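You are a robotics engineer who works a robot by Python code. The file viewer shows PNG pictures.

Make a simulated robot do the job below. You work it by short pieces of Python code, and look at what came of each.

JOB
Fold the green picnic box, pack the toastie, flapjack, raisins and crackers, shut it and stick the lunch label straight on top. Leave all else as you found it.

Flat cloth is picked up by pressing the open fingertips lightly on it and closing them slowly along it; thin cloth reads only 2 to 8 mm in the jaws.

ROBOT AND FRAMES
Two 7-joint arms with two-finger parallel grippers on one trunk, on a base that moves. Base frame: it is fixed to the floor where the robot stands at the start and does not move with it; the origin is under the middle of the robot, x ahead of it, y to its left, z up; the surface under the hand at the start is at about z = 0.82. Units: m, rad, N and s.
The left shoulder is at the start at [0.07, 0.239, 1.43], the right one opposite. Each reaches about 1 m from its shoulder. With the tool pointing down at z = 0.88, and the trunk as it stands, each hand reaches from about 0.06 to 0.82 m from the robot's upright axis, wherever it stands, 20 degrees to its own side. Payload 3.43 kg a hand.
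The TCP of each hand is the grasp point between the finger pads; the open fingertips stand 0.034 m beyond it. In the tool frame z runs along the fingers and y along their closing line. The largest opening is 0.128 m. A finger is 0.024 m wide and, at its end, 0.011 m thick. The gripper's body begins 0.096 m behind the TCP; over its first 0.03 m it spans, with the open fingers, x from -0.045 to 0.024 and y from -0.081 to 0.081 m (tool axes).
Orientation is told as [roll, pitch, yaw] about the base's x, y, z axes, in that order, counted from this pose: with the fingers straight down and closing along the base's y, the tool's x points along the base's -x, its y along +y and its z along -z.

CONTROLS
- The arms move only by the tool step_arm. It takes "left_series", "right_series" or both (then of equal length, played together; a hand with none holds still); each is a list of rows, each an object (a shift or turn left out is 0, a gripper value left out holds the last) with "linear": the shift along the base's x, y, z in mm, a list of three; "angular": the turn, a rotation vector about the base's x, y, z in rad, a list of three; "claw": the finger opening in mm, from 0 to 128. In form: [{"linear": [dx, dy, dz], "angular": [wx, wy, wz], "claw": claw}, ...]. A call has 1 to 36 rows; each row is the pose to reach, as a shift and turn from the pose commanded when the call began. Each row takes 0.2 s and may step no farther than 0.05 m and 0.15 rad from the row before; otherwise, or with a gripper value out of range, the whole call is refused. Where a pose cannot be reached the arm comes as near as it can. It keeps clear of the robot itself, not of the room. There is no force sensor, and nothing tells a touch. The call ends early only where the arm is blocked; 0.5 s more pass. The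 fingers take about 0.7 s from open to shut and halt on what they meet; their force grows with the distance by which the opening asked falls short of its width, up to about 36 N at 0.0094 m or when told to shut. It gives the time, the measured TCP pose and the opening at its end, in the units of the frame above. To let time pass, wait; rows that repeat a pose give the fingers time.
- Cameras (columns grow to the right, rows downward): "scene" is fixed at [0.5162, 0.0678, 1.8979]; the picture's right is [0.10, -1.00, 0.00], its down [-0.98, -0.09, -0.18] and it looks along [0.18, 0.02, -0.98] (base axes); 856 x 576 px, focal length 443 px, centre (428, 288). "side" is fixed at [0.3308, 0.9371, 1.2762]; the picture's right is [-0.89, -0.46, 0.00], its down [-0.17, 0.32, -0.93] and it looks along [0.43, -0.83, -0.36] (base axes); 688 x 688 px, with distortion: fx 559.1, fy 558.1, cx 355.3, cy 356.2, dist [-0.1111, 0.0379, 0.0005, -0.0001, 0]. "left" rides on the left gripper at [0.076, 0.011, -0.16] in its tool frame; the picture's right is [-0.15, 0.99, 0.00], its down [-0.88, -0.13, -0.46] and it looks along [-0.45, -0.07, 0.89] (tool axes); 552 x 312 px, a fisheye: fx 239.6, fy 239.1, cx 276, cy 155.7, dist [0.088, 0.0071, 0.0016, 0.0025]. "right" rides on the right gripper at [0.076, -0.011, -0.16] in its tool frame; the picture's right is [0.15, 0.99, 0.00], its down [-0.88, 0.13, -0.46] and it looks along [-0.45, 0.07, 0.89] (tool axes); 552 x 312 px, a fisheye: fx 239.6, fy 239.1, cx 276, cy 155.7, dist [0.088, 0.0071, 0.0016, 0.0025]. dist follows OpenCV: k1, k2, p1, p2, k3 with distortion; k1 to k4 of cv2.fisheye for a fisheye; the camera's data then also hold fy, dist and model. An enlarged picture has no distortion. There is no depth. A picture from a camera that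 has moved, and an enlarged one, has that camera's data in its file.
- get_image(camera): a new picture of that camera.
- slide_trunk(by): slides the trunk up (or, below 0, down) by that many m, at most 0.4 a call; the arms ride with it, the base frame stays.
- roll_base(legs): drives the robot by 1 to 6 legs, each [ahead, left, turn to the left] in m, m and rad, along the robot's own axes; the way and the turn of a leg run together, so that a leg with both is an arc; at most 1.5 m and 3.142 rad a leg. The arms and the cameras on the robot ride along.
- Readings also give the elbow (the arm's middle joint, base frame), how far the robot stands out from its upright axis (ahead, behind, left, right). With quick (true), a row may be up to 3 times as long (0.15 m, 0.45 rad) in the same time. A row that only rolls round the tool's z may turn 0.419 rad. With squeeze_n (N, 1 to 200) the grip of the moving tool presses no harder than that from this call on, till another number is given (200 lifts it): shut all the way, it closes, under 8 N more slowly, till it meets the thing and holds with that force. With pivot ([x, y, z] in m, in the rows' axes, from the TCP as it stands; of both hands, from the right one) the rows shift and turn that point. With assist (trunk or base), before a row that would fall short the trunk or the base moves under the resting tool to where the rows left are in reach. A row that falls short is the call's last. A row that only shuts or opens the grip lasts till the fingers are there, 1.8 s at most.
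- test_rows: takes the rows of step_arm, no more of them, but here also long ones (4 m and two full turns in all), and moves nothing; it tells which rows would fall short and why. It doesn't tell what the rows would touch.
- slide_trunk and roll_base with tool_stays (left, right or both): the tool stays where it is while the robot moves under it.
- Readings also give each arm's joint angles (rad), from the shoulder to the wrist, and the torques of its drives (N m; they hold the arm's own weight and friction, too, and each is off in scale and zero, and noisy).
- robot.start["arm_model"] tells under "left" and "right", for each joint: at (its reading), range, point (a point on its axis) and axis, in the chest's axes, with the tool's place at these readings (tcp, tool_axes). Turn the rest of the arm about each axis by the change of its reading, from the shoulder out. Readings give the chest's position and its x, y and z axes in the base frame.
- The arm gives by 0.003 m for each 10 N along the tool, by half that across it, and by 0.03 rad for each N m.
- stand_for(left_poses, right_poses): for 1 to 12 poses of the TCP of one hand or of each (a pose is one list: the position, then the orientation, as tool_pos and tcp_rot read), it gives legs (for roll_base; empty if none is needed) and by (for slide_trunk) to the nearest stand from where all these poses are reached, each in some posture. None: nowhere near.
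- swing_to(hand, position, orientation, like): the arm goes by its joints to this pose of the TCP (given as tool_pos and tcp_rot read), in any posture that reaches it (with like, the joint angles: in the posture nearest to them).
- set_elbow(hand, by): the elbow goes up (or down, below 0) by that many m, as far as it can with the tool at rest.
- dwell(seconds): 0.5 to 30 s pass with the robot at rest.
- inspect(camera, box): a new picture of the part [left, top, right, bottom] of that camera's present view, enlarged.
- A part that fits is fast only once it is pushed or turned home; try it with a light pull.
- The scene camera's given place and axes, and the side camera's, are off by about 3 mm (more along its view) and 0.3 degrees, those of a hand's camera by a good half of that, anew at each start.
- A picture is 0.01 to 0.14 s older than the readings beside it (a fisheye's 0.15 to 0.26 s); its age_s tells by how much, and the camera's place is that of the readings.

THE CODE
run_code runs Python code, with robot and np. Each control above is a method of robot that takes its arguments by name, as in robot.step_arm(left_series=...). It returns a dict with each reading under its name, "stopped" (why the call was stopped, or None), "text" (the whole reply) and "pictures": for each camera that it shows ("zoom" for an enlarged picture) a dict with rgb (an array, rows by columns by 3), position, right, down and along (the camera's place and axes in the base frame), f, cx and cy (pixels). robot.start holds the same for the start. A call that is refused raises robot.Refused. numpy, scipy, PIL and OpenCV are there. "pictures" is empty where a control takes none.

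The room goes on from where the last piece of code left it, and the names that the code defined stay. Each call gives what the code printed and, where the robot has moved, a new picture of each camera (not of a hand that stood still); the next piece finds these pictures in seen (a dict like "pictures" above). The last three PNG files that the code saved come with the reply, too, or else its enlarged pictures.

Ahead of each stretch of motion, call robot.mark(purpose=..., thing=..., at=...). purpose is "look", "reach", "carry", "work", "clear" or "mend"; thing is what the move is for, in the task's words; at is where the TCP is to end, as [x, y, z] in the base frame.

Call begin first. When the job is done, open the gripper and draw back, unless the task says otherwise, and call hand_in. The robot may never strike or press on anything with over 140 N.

Request:
begin()

```text
The code runs in /workdir/runs/start0.
clock: 0.0
left_tool_pos: [0.6052, 0.3785, 1.0741]
left_tcp_rot: [0.001, 0.001, 0.0]
left_opening: 0.1281
left_joint angles: [0.829, 0.82, -0.744, 1.691, 1.105, -1.833, 0.602]
left_joint torques: [17.03, 10.73, 7.44, 4.23, -0.35, 0.39, -0.01]
left_elbow: [0.3145, 0.537, 1.2386]
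right_tool_pos: [0.6982, -0.1719, 1.0487]
right_tcp_rot: [-0.001, 0.002, 0.0]
right_opening: 0.1282
right_joint angles: [0.833, 0.176, -0.48, 1.344, 0.517, -2.019, 0.464]
right_joint torques: [27.56, 2.64, 4.41, 6.46, 0.09, -0.06, -0.26]
right_elbow: [0.4034, -0.2982, 1.1678]
trunk travel left (down, up): [-0.91, 0.03]
robot x, y, heading: [0.0024, -0.0017, 0.001]
stands out: [0.754, 0.299, 0.627, 0.377]
chest position: [0.0069, 0.0017, 1.4283]
chest axes: [[1.0, 0.0, -0.0044], [0.0, 1.0, -0.001], [0.0044, 0.001, 1.0]]
at 0 s; pictures: scene, right, left, side
```

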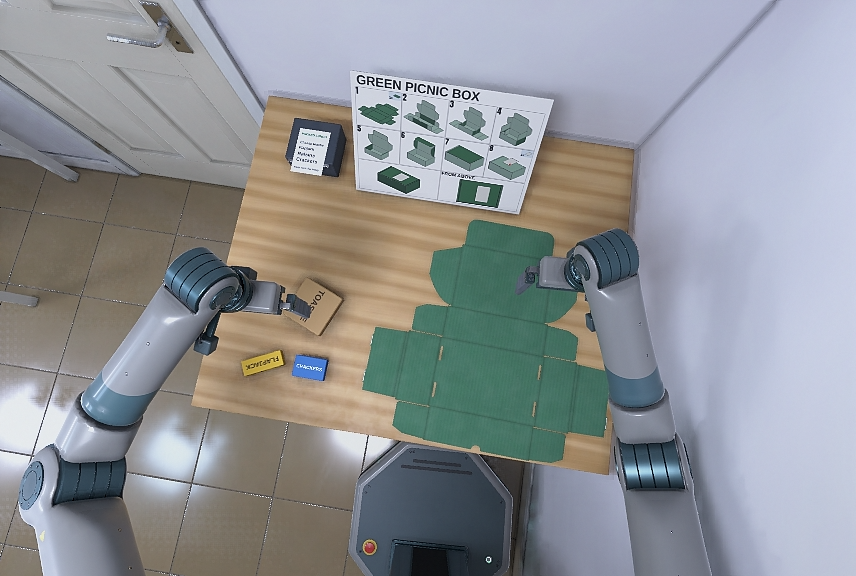

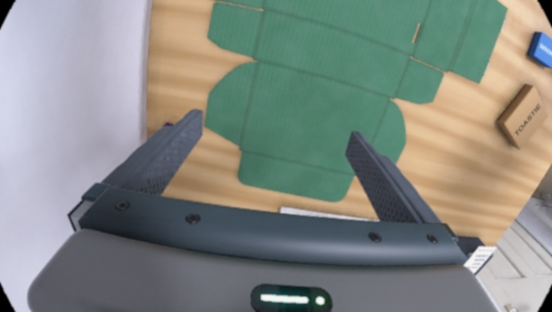

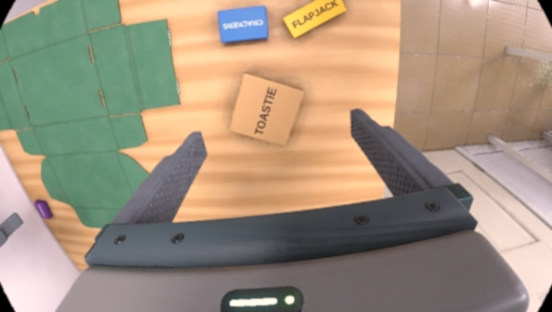

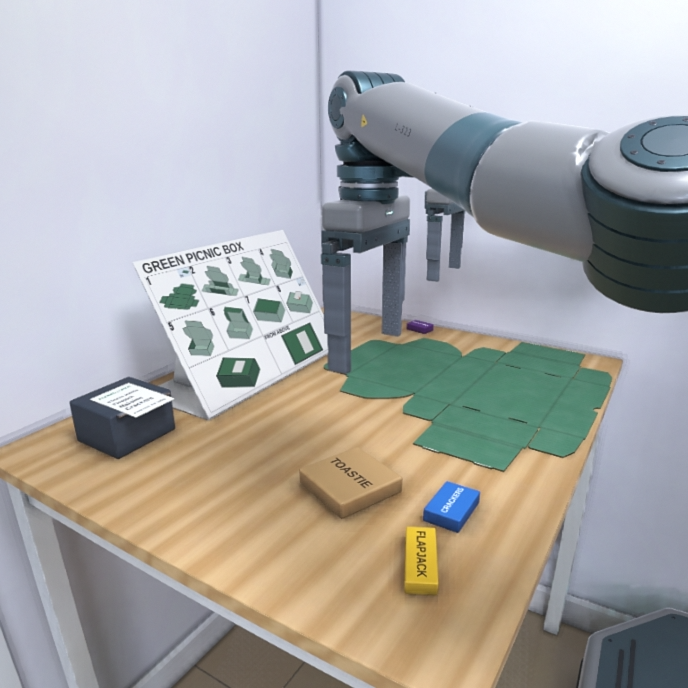

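```python
print(robot.start.keys())
r=robot.inspect(camera="scene",box=[340,60,560,220])
from PIL import Image
Image.fromarray(r['pictures']['zoom']['rgb']).save('a.png')
print(r['text'])
r=robot.inspect(camera="scene",box=[350,200,630,480])
Image.fromarray(r['pictures']['zoom']['rgb']).save('b.png')
r=robot.inspect(camera="side",box=[120,220,340,430])
Image.fromarray(r['pictures']['zoom']['rgb']).save('c.png')
print(robot.start['arm_model'])
```

```text
dict_keys(['stopped', 'text', 'clock', 'left_tool_pos', 'left_tcp_rot', 'left_opening', 'left_joint angles', 'left_joint torques', 'left_elbow', 'right_tool_pos', 'right_tcp_rot', 'right_opening', 'right_joint angles', 'right_joint torques', 'right_elbow', 'trunk travel left (down, up)', 'robot x, y, heading', 'stands out', 'chest position', 'chest axes', 'pictures', 'arm_model'])
3.60 times; it has an f, cx and cy of its own
{'left': {'at': [0.82921, 0.82048, -0.74386, 1.6914, 1.10427, -1.83312, 0.60144], 'range': [[-1.15192, 2.96706], [-0.40143, 2.56563], [-2.56563, 2.56563], [0.03491, 2.51327], [-2.86234, 2.86234], [-2.00713, 2.00713], [-3.00197, 3.00197]], 'point': [[0.0638, 0.1618, 0.0008], [0.0638, 0.2379, 0.0009], [0.1286, 0.332, -0.0579], [0.3081, 0.5365, -0.1883], [0.4134, 0.4995, -0.1737], [0.5953, 0.3744, -0.1131], [0.5957, 0.3745, -0.1681]], 'axis': [[0.0, -1.0, -0.001], [0.6723, -0.0008, 0.7403], [-0.5047, -0.732, 0.4576], [-0.0567, -0.5008, -0.8637], [-0.7944, 0.5466, -0.2648], [-0.5656, -0.8247, -0.0054], [-0.0077, -0.0013, 1.0]], 'slides': [False, False, False, False, False, False, False], 'tcp': [0.5971, 0.3747, -0.3491], 'tool_axes': [[-1.0, -0.0002, -0.0077], [-0.0002, 1.0, 0.0013], [0.0077, 0.0013, -1.0]]}, 'right': {'at': [0.83217, 0.1761, -0.47979, 1.34321, 0.51714, -2.01987, 0.46408], 'range': [[-1.15192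, 2.96706], [-0.40143, 2.56563], [-2.56563, 2.56563], [0.03491, 2.51327], [-2.86234, 2.86234], [-2.00713, 2.00713], [-3.00197, 3.00197]], 'point': [[0.0638, -0.1648, 0.0005], [0.0638, -0.2409, 0.0004], [0.1577, -0.2634, -0.0844], [0.3982, -0.3009, -0.2625], [0.5031, -0.2664, -0.2405], [0.6868, -0.1742, -0.1397], [0.6872, -0.1742, -0.1947]], 'axis': [[0.0, -1.0, -0.001], [-0.67, 0.0008, -0.7424], [0.7309, -0.1745, -0.6598], [0.1938, -0.8739, 0.4459], [0.8025, 0.4027, 0.4403], [0.4475, -0.8943, 0.0023], [0.0072, 0.0011, -1.0]], 'slides': [False, False, False, False, False, False, False], 'tcp': [0.6885, -0.174, -0.3757], 'tool_axes': [[-1.0, 0.0002, -0.0072], [0.0002, 1.0, 0.0011], [0.0072, 0.0011, -1.0]]}}
at 0 s; pictures: a.png, b.png, c.png
```

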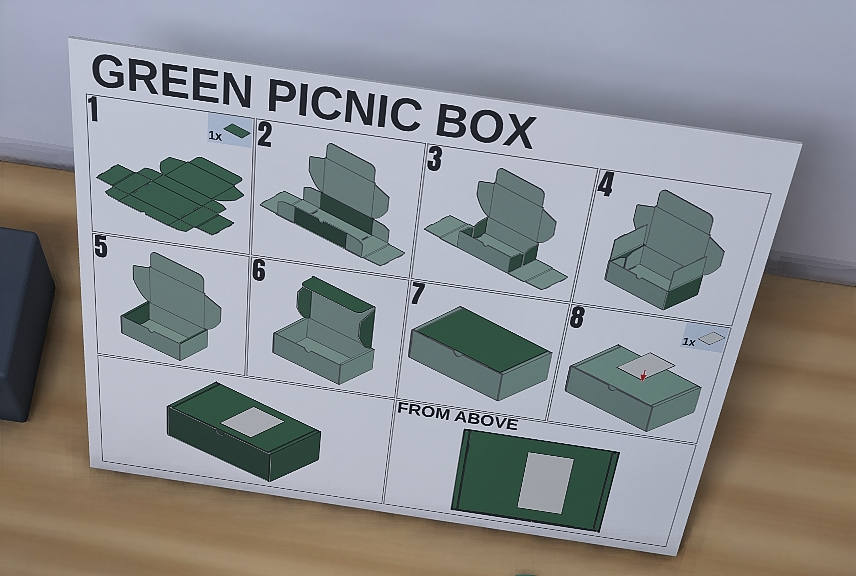

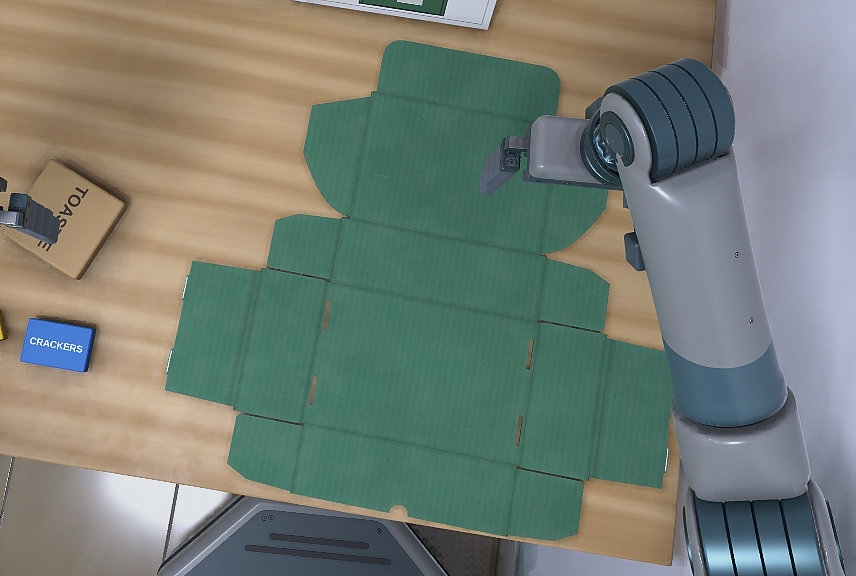

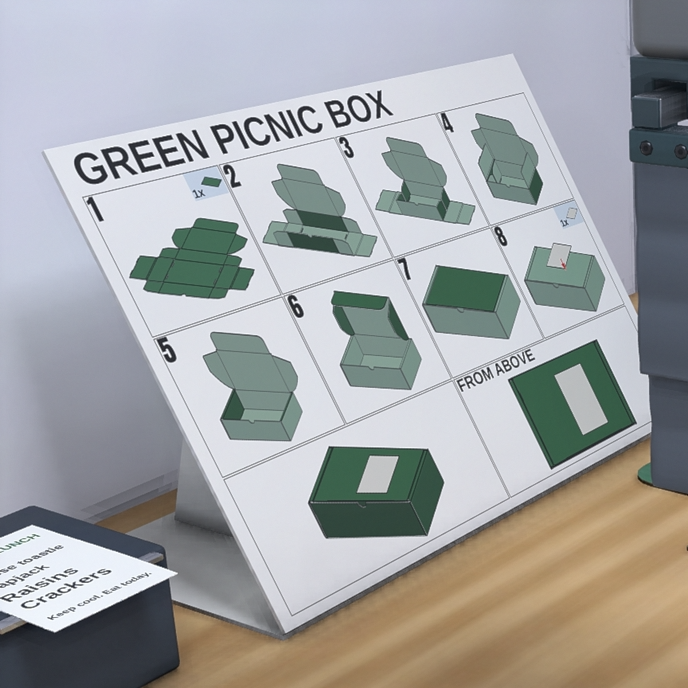

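```python
def zoom(cam,box,name):
    r=robot.inspect(camera=cam,box=box)
    p=r['pictures']['zoom']
    Image.fromarray(p['rgb']).save(name)
    return p
zoom("scene",[352,85,452,150],'a.png')
zoom("scene",[445,95,550,165],'b.png')
zoom("scene",[355,120,460,200],'c.png')
```

```text
at 0 s; pictures: a.png, b.png, c.png
```

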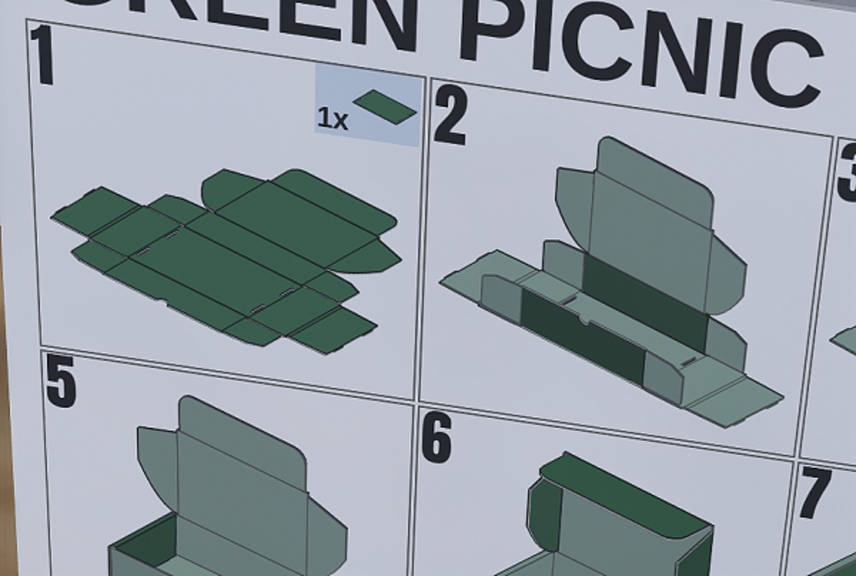

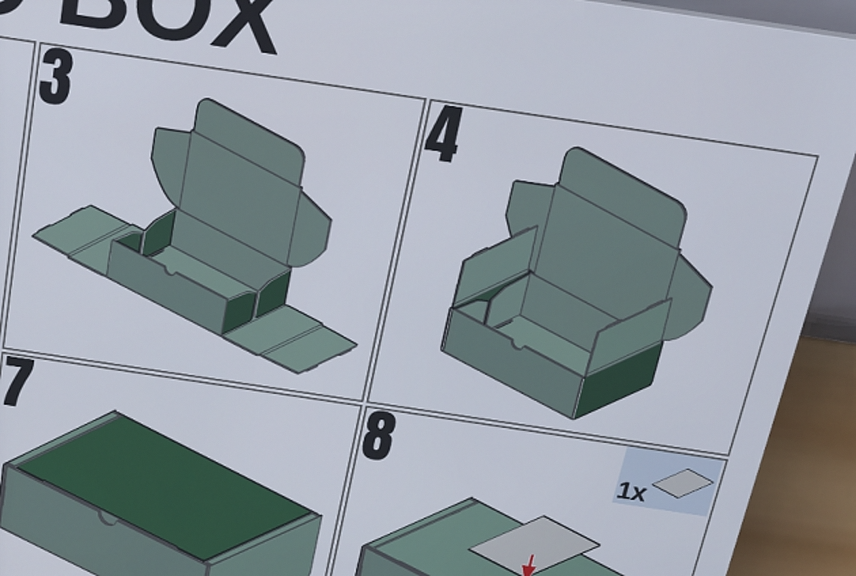

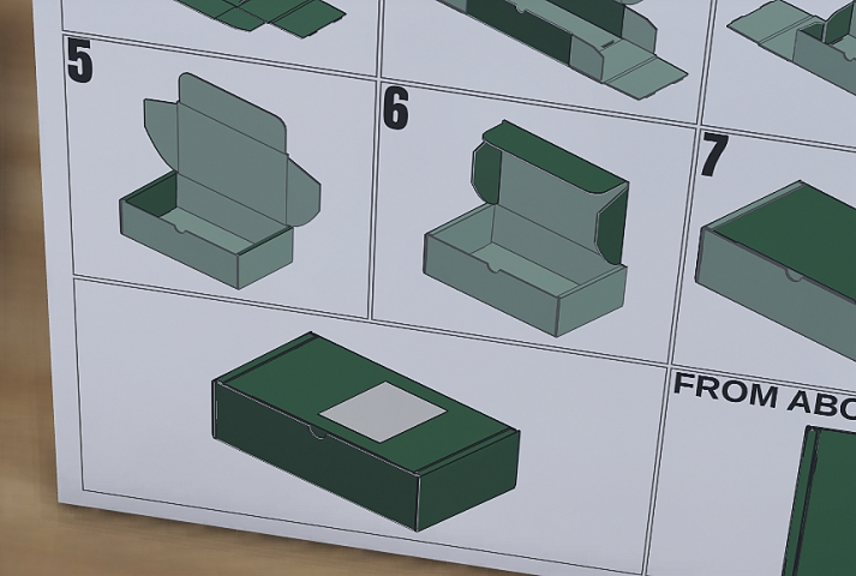

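```python
zoom("scene",[435,130,545,215],'a.png')
zoom("scene",[265,110,365,185],'b.png')
zoom("side",[60,360,190,470],'c.png')
```

```text
at 0 s; pictures: a.png, b.png, c.png
```

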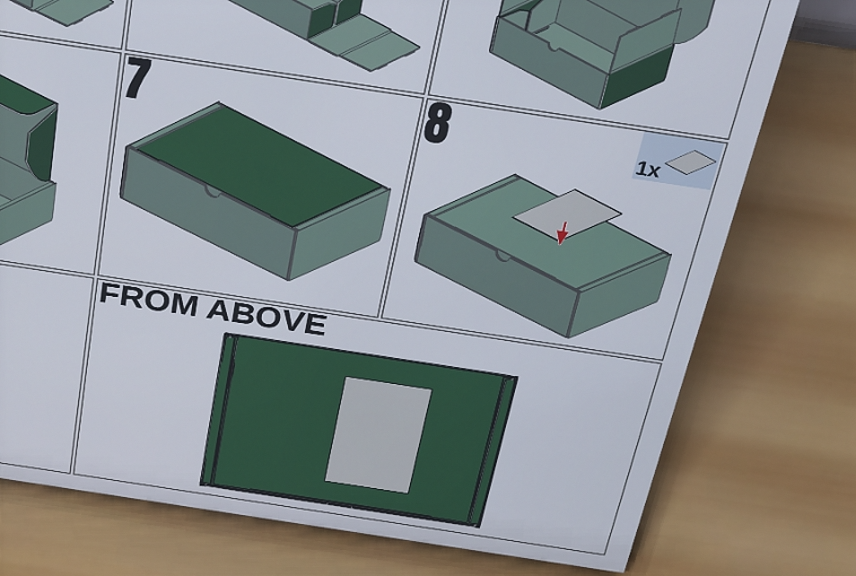

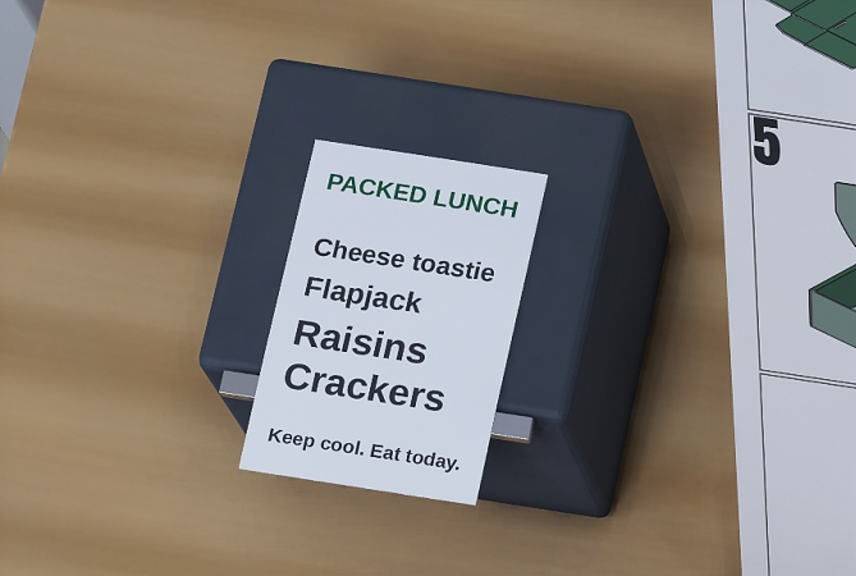

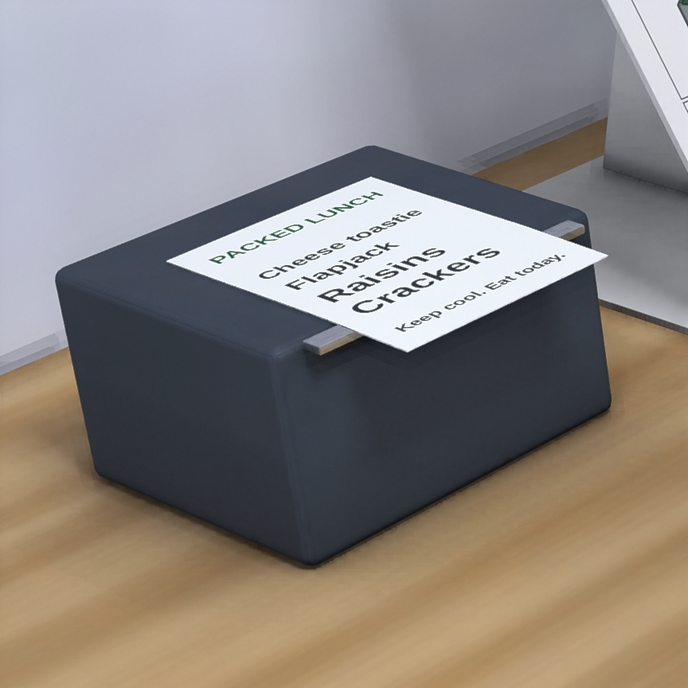

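```python
import cv2, json
from PIL import Image, ImageDraw
from scipy.spatial.transform import Rotation as Rot
np.set_printoptions(precision=4,suppress=True,linewidth=160)
def cam_of(p):
    return dict(pos=np.array(p['position']),R=np.array([p['right'],p['down'],p['along']]),f=p['f'],fy=p.get('fy',p['f']),cx=p['cx'],cy=p['cy'],dist=p.get('dist'),model=p.get('model'))
def proj(p,X):
    c=cam_of(p); X=np.atleast_2d(np.array(X,float))
    Y=(X-c['pos'])@c['R'].T
    x=Y[:,0]/Y[:,2]; y=Y[:,1]/Y[:,2]
    d=c['dist']
    if d is not None and len(d)==4:
        r=np.hypot(Y[:,0],Y[:,1]); th=np.arctan2(r,Y[:,2])
        td=th*(1+d[0]*th**2+d[1]*th**4+d[2]*th**6+d[3]*th**8)
        x=Y[:,0]/np.maximum(r,1e-9)*td; y=Y[:,1]/np.maximum(r,1e-9)*td
    elif d is not None and len(d)==5:
        r2=x*x+y*y; k=1+d[0]*r2+d[1]*r2**2+d[4]*r2**3
        x,y=x*k+2*d[2]*x*y+d[3]*(r2+2*x*x), y*k+d[2]*(r2+2*y*y)+2*d[3]*x*y
    return np.stack([c['f']*x+c['cx'],c['fy']*y+c['cy']],1)
def ray(p,uv):
    c=cam_of(p); uv=np.array(uv,float).reshape(-1,1,2)
    K=np.array([[c['f'],0,c['cx']],[0,c['fy'],c['cy']],[0,0,1]])
    d=c['dist']
    if d is not None and len(d)==4: n=cv2.fisheye.undistortPoints(uv,K,np.array(d,float))
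    elif d is not None and len(d)==5: n=cv2.undistortPoints(uv,K,np.array(d,float))
    else: n=cv2.undistortPoints(uv,K,np.zeros(5))
    n=n.reshape(-1,2); v=np.c_[n,np.ones(len(n))]@c['R']
    return c['pos'],v/np.linalg.norm(v,axis=1,keepdims=True)
def onz(p,uv,z):
    o,v=ray(p,uv); t=(z-o[2])/v[:,2]; return o+v*t[:,None]
def tri(*obs):
    A=np.zeros((3,3));b=np.zeros(3);L=[]
    for p,uv in obs:
        o,v=ray(p,uv);v=v[0];M=np.eye(3)-np.outer(v,v);A+=M;b+=M@o;L.append((o,M))
    X=np.linalg.solve(A,b)
    return X,[float(np.linalg.norm(M@(X-o))) for o,M in L]
for k,p in robot.start['pictures'].items(): print(k,{a:b for a,b in p.items() if a!='rgb'})
z1=zoom("scene",[355,290,495,460],'a.png')
z2=zoom("scene",[485,290,625,470],'b.png')
z3=zoom("side",[390,330,620,490],'c.png')
print({a:b for a,b in z1.items() if a!='rgb'},z1['rgb'].shape)
```

```text
scene {'position': array([0.5162, 0.0678, 1.8979]), 'right': array([ 0.0961, -0.9954,  0.    ]), 'down': array([-0.979 , -0.0945, -0.1808]), 'along': array([ 0.18  ,  0.0174, -0.9835]), 'f': 443.0, 'cx': 428.0, 'cy': 288.0, 'age_s': 0.118}
right {'position': array([ 0.6215, -0.182 ,  1.2079]), 'right': array([-0.1463,  0.9892, -0.0005]), 'down': array([0.8815, 0.1306, 0.4537]), 'along': array([ 0.4489,  0.066 , -0.8912]), 'f': 239.6, 'cx': 276.0, 'cy': 155.7, 'fy': 239.1, 'dist': array([0.088 , 0.0071, 0.0016, 0.0025]), 'model': 'fisheye', 'age_s': 0.237}
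left {'position': array([0.5313, 0.3894, 1.2339]), 'right': array([0.1473, 0.9891, 0.0005]), 'down': array([ 0.8815, -0.1316,  0.4535]), 'along': array([ 0.4486, -0.0663, -0.8912]), 'f': 239.6, 'cx': 276.0, 'cy': 155.7, 'fy': 239.1, 'dist': array([0.088 , 0.0071, 0.0016, 0.0025]), 'model': 'fisheye', 'age_s': 0.238}
side {'position': array([0.3308, 0.9371, 1.2762]), 'right': array([-0.8869, -0.4619,  0.    ]), 'down': array([-0.1673,  0.3212, -0.9321]), 'along': array([ 0.4305, -0.8267, -0.3621]), 'f': 559.1, 'cx': 355.3, 'cy': 356.2, 'fy': 558.1, 'dist': array([-0.1111,  0.0379,  0.0005, -0.0001,  0.    ]), 'model': 'radial', 'age_s': 0.069}
{'position': array([0.5162, 0.0678, 1.8979]), 'right': array([ 0.0961, -0.9954,  0.    ]), 'down': array([-0.979 , -0.0945, -0.1808]), 'along': array([ 0.18  ,  0.0174, -0.9835]), 'f': 1500.9, 'cx': 438.2, 'cy': -6.8, 'age_s': 0.118} (576, 856, 3)
at 0 s; pictures: a.png, b.png, c.png
```

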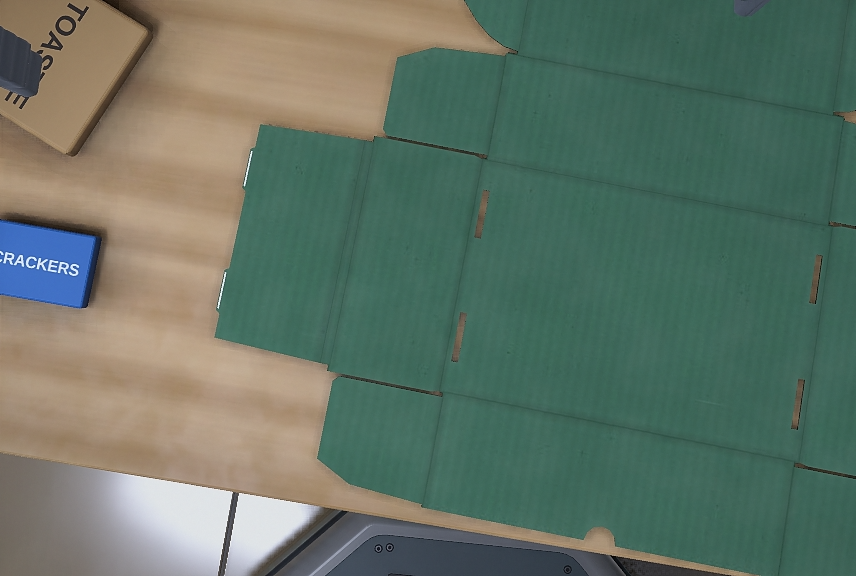

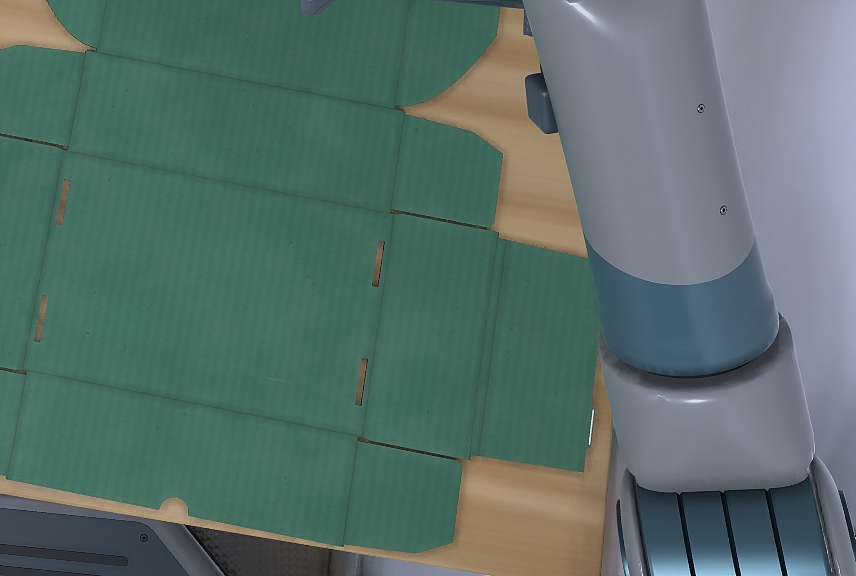

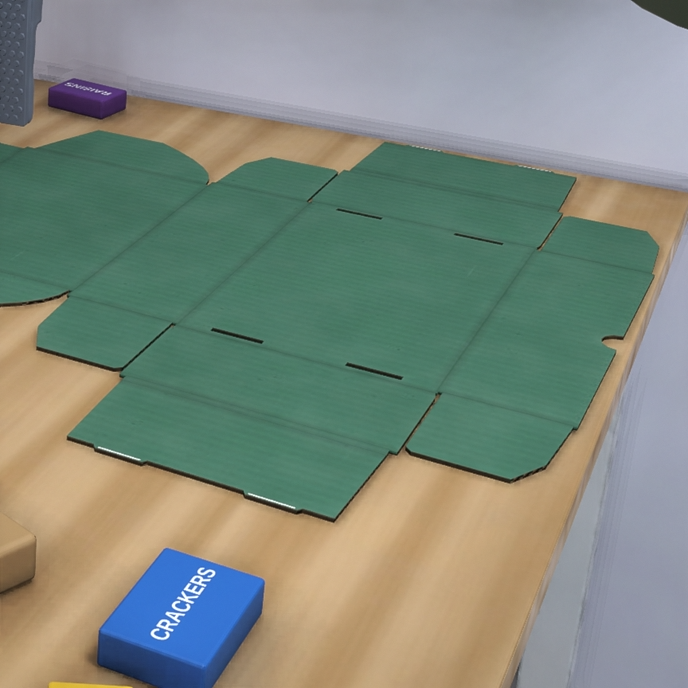

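```python
for a,b in [((216,337),(335,517)),((261,125),(68,437)),((487,158),(175,323)),((443,394),(440,393)),((318,459),(512,479)),((800,378),(455,234)),((820,256),(337,209))]:
    print(tri((z1,a),(z3,b)))
def ortho(p,xr,yr,z,s=1000,grid=0.05,name=None):
    # image up = +x, right = -y
    H=int((xr[1]-xr[0])*s);W=int((yr[1]-yr[0])*s)
    xs=xr[1]-(np.arange(H)+.5)/s; ys=yr[1]-(np.arange(W)+.5)/s
    X,Y=np.meshgrid(xs,ys,indexing='ij')
    uv=proj(p,np.stack([X.ravel(),Y.ravel(),np.full(X.size,z)],1)).astype(np.float32)
    im=cv2.remap(p['rgb'],uv[:,0].reshape(H,W),uv[:,1].reshape(H,W),cv2.INTER_CUBIC)
    I=Image.fromarray(im);d=ImageDraw.Draw(I,'RGBA')
    if grid:
        for x in np.arange(np.ceil(xr[0]/grid)*grid,xr[1],grid):
            v=(xr[1]-x)*s;d.line([(0,v),(W,v)],fill=(255,255,255,70));d.text((2,v),"%.2f"%x,fill=(255,0,0,255))
        for y in np.arange(np.ceil(yr[0]/grid)*grid,yr[1],grid):
            u=(yr[1]-y)*s;d.line([(u,0),(u,H)],fill=(255,255,255,70));d.text((u+1,2),"%.2f"%y,fill=(255,0,0,255))
    if name:I.save(name)
    return I
zt=zoom("scene",[180,80,660,490],'tmp.png')
ortho(zt,(0.25,1.25),(-0.52,0.65),0.823,s=900,name='a.png')
zb=zoom("scene",[350,205,625,475],'tmp.png')
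ortho(zb,(0.28,0.92),(-0.44,0.24),0.823,s=1500,name='b.png')
import os; os.remove('tmp.png')
```

```text
(array([0.4566, 0.2178, 0.8256]), [0.0016408309083589653, 0.0016408309083590312])
(array([0.6064, 0.2043, 0.8243]), [0.0014362857641968371, 0.0014362857641967161])
(array([0.599 , 0.0412, 0.8245]), [0.00198450745780028, 0.0019845074578002425])
(array([0.4338, 0.0567, 0.8239]), [0.0020250202653603164, 0.0020250202653603563])
(array([0.3826, 0.138 , 0.8252]), [0.0021053177470902076, 0.0021053177470903347])
(array([ 0.468 , -0.1891,  0.8247]), [0.0016549306669118653, 0.0016549306669116992])
(array([ 0.5535, -0.1986,  0.8243]), [0.002398078683496187, 0.0023980786834959535])
at 0 s; pictures: a.png, b.png
```

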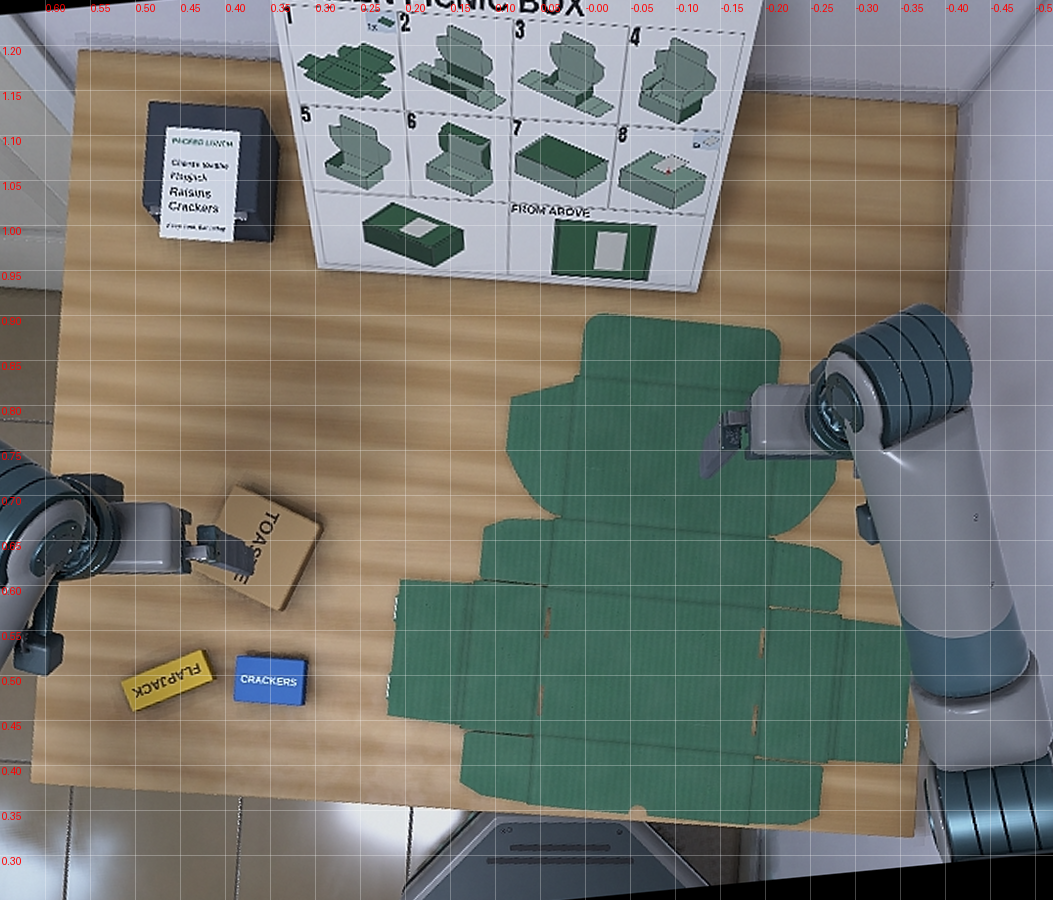

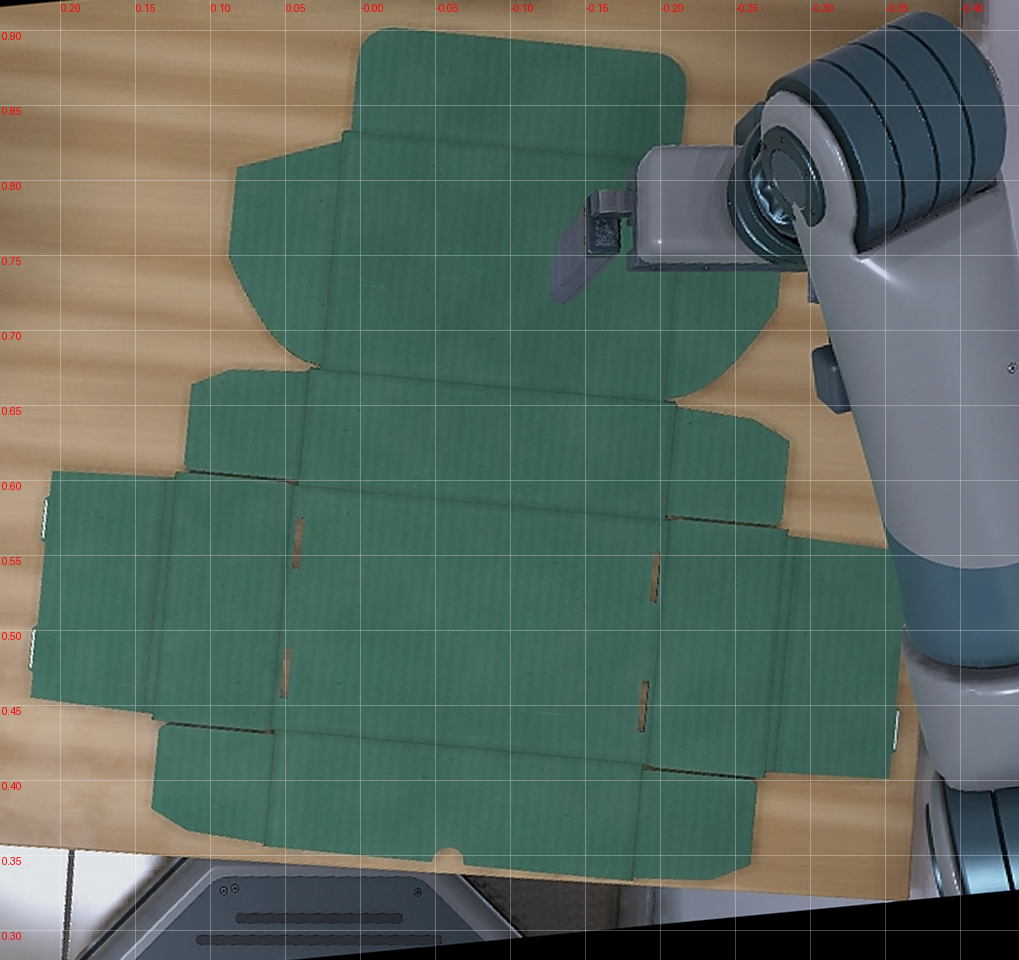

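```python
zs1=zoom("side",[305,265,420,380],'a.png')
zs2=zoom("side",[395,385,510,500],'b.png')
zs3=zoom("side",[380,170,500,350],'c.png')
```

```text
at 0 s; pictures: a.png, b.png, c.png
```

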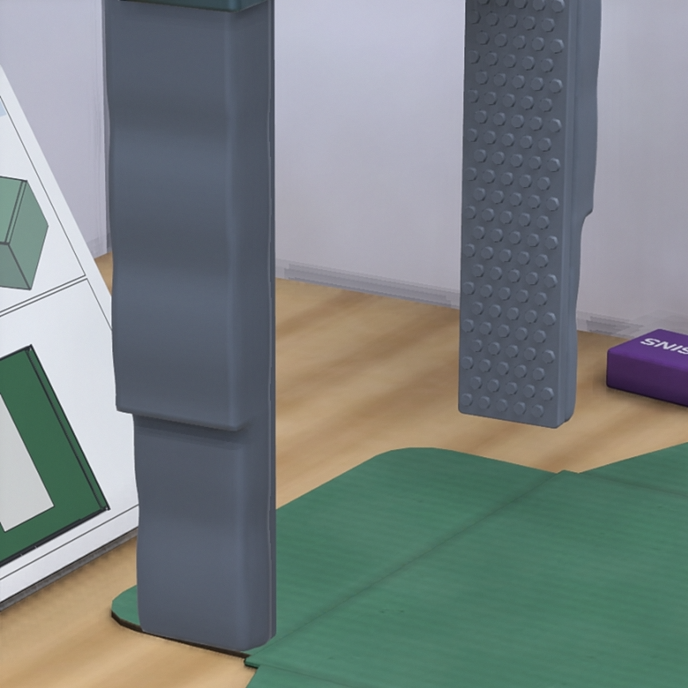

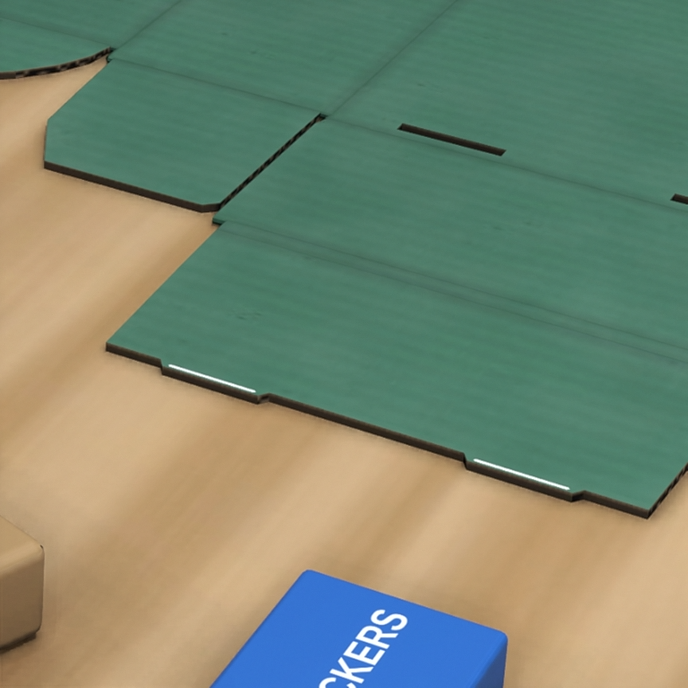

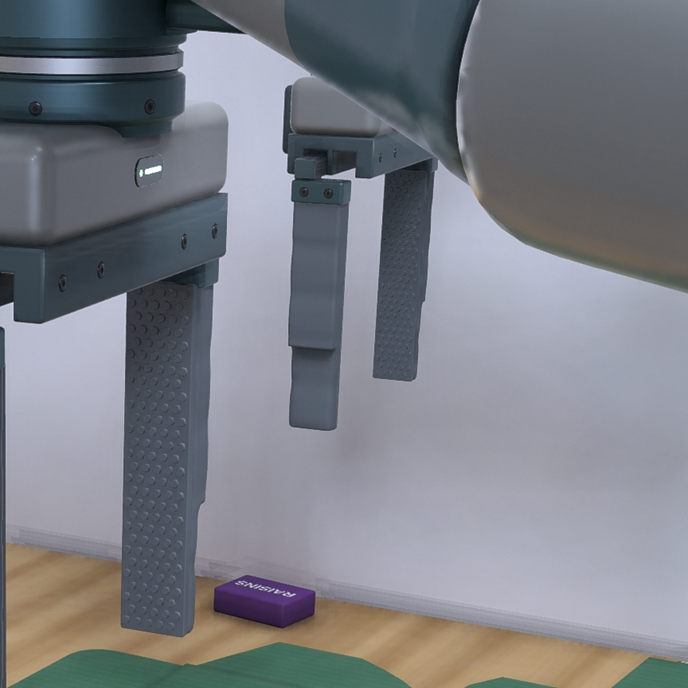

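```python
def boxframe(c,yaw):
    R=Rot.from_euler('z',yaw).as_matrix(); return np.array(c,float),R
def orthob(p,c,yaw,ur,vr,z,s=3000,grid=0.02,name=None):
    R=Rot.from_euler('z',yaw).as_matrix()
    H=int((ur[1]-ur[0])*s);W=int((vr[1]-vr[0])*s)
    us=ur[1]-(np.arange(H)+.5)/s; vs=vr[1]-(np.arange(W)+.5)/s
    U,V=np.meshgrid(us,vs,indexing='ij')
    P=np.stack([U.ravel(),V.ravel(),np.zeros(U.size)],1)@R.T+np.array([c[0],c[1],z])
    uv=proj(p,P).astype(np.float32)
    im=cv2.remap(p['rgb'],uv[:,0].reshape(H,W),uv[:,1].reshape(H,W),cv2.INTER_CUBIC)
    I=Image.fromarray(im);d=ImageDraw.Draw(I,'RGBA')
    if grid:
        for x in np.arange(np.ceil(ur[0]/grid)*grid,ur[1],grid):
            v=(ur[1]-x)*s;d.line([(0,v),(W,v)],fill=(255,255,255,45));d.text((2,v),"%d"%round(x*1000),fill=(255,0,0,255))
        for y in np.arange(np.ceil(vr[0]/grid)*grid,vr[1],grid):
            u=(vr[1]-y)*s;d.line([(u,0),(u,H)],fill=(255,255,255,45));d.text((u+1,2),"%d"%round(y*1000),fill=(255,0,0,255))
    if name:I.save(name)
    return I
def zq(cam,box):
    return robot.inspect(camera=cam,box=[int(b) for b in box])['pictures']['zoom']
C0=(0.5032,-0.073);Y0=0.0935
zA=zq("scene",[355,295,505,455]); zB=zq("scene",[420,210,590,340]); zC=zq("scene",[470,310,620,470])
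orthob(zA,C0,Y0,(-0.17,0.17),(-0.02,0.31),0.8235,s=3000,name='a.png')
orthob(zB,C0,Y0,(0.13,0.41),(-0.2,0.2),0.8235,s=2500,name='b.png')
orthob(zC,C0,Y0,(-0.18,0.17),(-0.31,0.02),0.8235,s=3000,name='c.png')
```

```text
at 0 s; pictures: a.png, b.png, c.png
```

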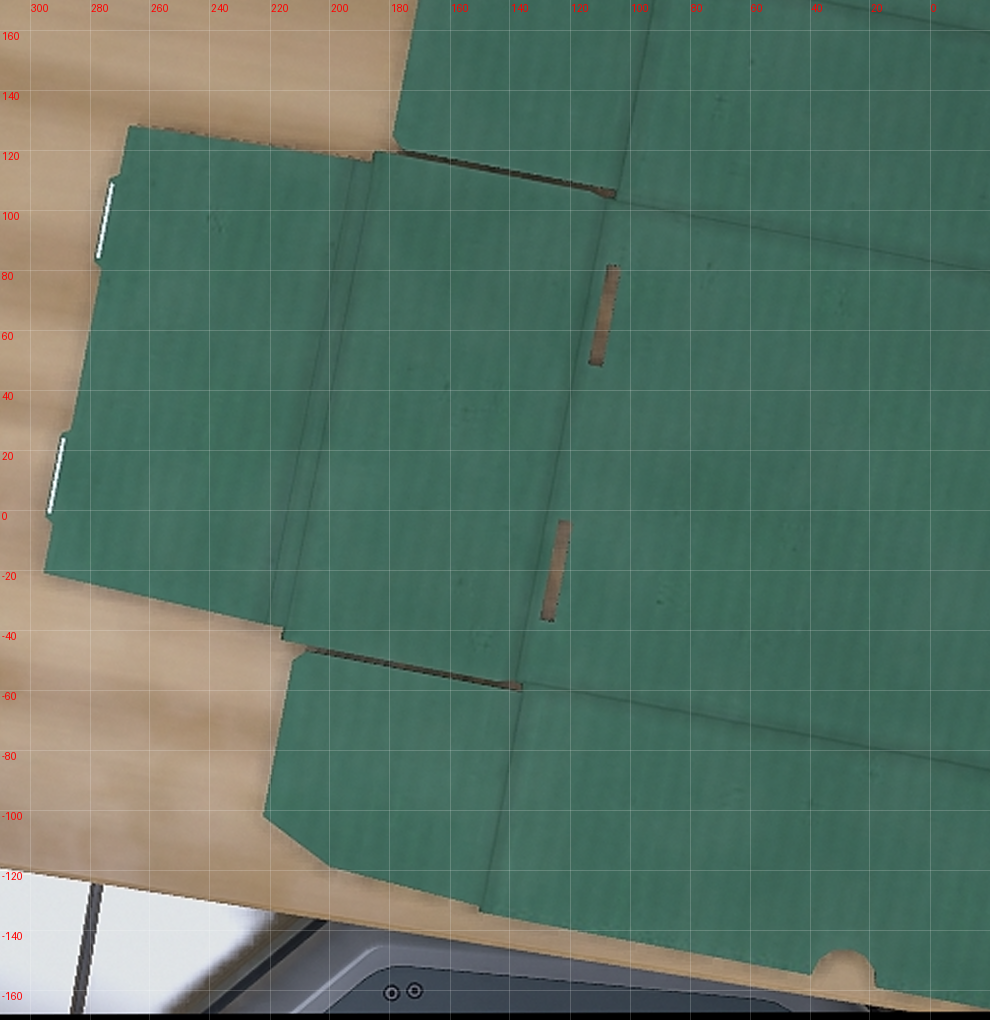

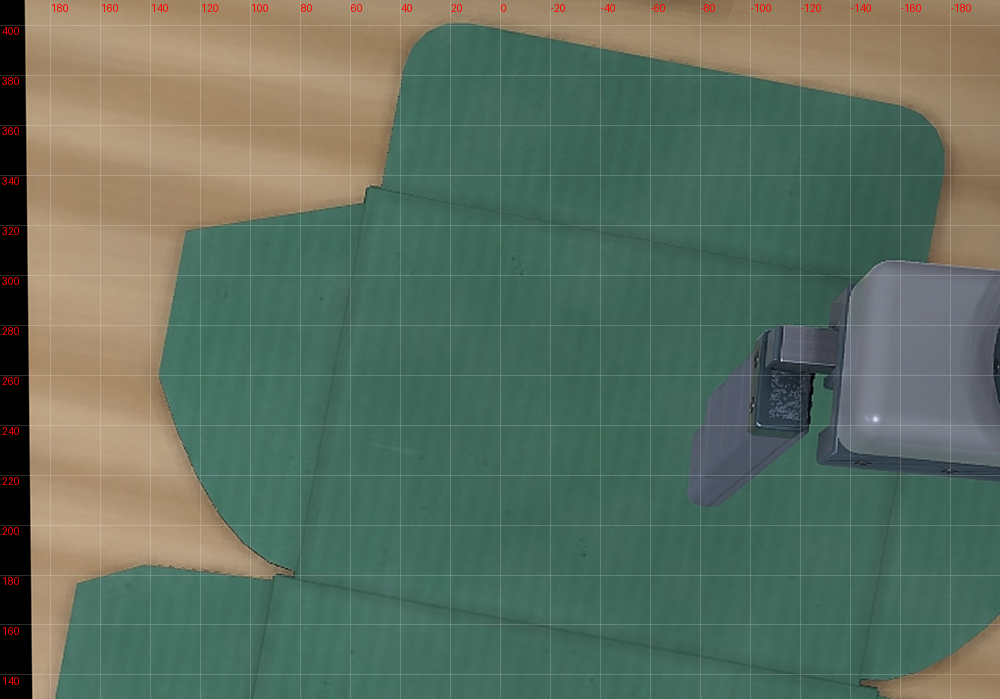

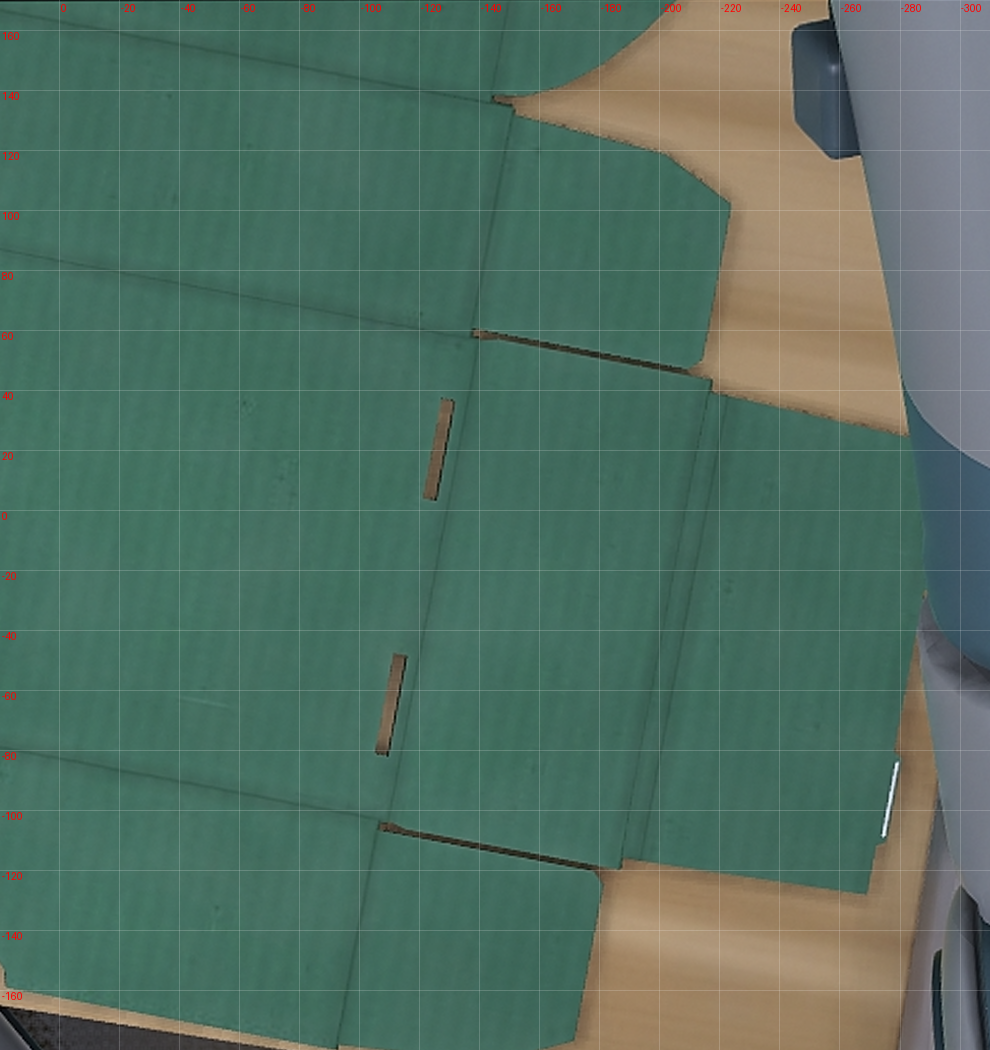

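```python
Y0=-0.0935
orthob(zA,C0,Y0,(-0.17,0.17),(-0.02,0.31),0.8235,s=3000,name='a.png')
orthob(zB,C0,Y0,(0.13,0.41),(-0.2,0.2),0.8235,s=2500,name='b.png')
orthob(zC,C0,Y0,(-0.18,0.17),(-0.31,0.02),0.8235,s=3000,name='c.png')
S=robot.start['pictures']
print('raisins',onz(zs3,[(215,587),(283,603),(315,592),(248,575)],0.84))
print(tri((S['left'],(43,208)),(zs3,(265,595))))
# wall/table edges
print('table right',onz(S['scene'],[(610,472),(636,149)],0.82))
print('table front',onz(S['scene'],[(193,405),(610,472)],0.82))
```

```text
raisins [[ 0.8406 -0.3264  0.84  ]
 [ 0.7871 -0.3152  0.84  ]
 [ 0.7764 -0.3475  0.84  ]
 [ 0.8307 -0.3621  0.84  ]]
(array([ 0.7965, -0.3128,  0.8448]), [0.0024426679863986983, 0.0024426679863987317])
table right [[ 0.3256 -0.3709  0.82  ]
 [ 1.1353 -0.4211  0.82  ]]
table front [[ 0.3808  0.6118  0.82  ]
 [ 0.3256 -0.3709  0.82  ]]
at 0 s; pictures: a.png, b.png, c.png
```

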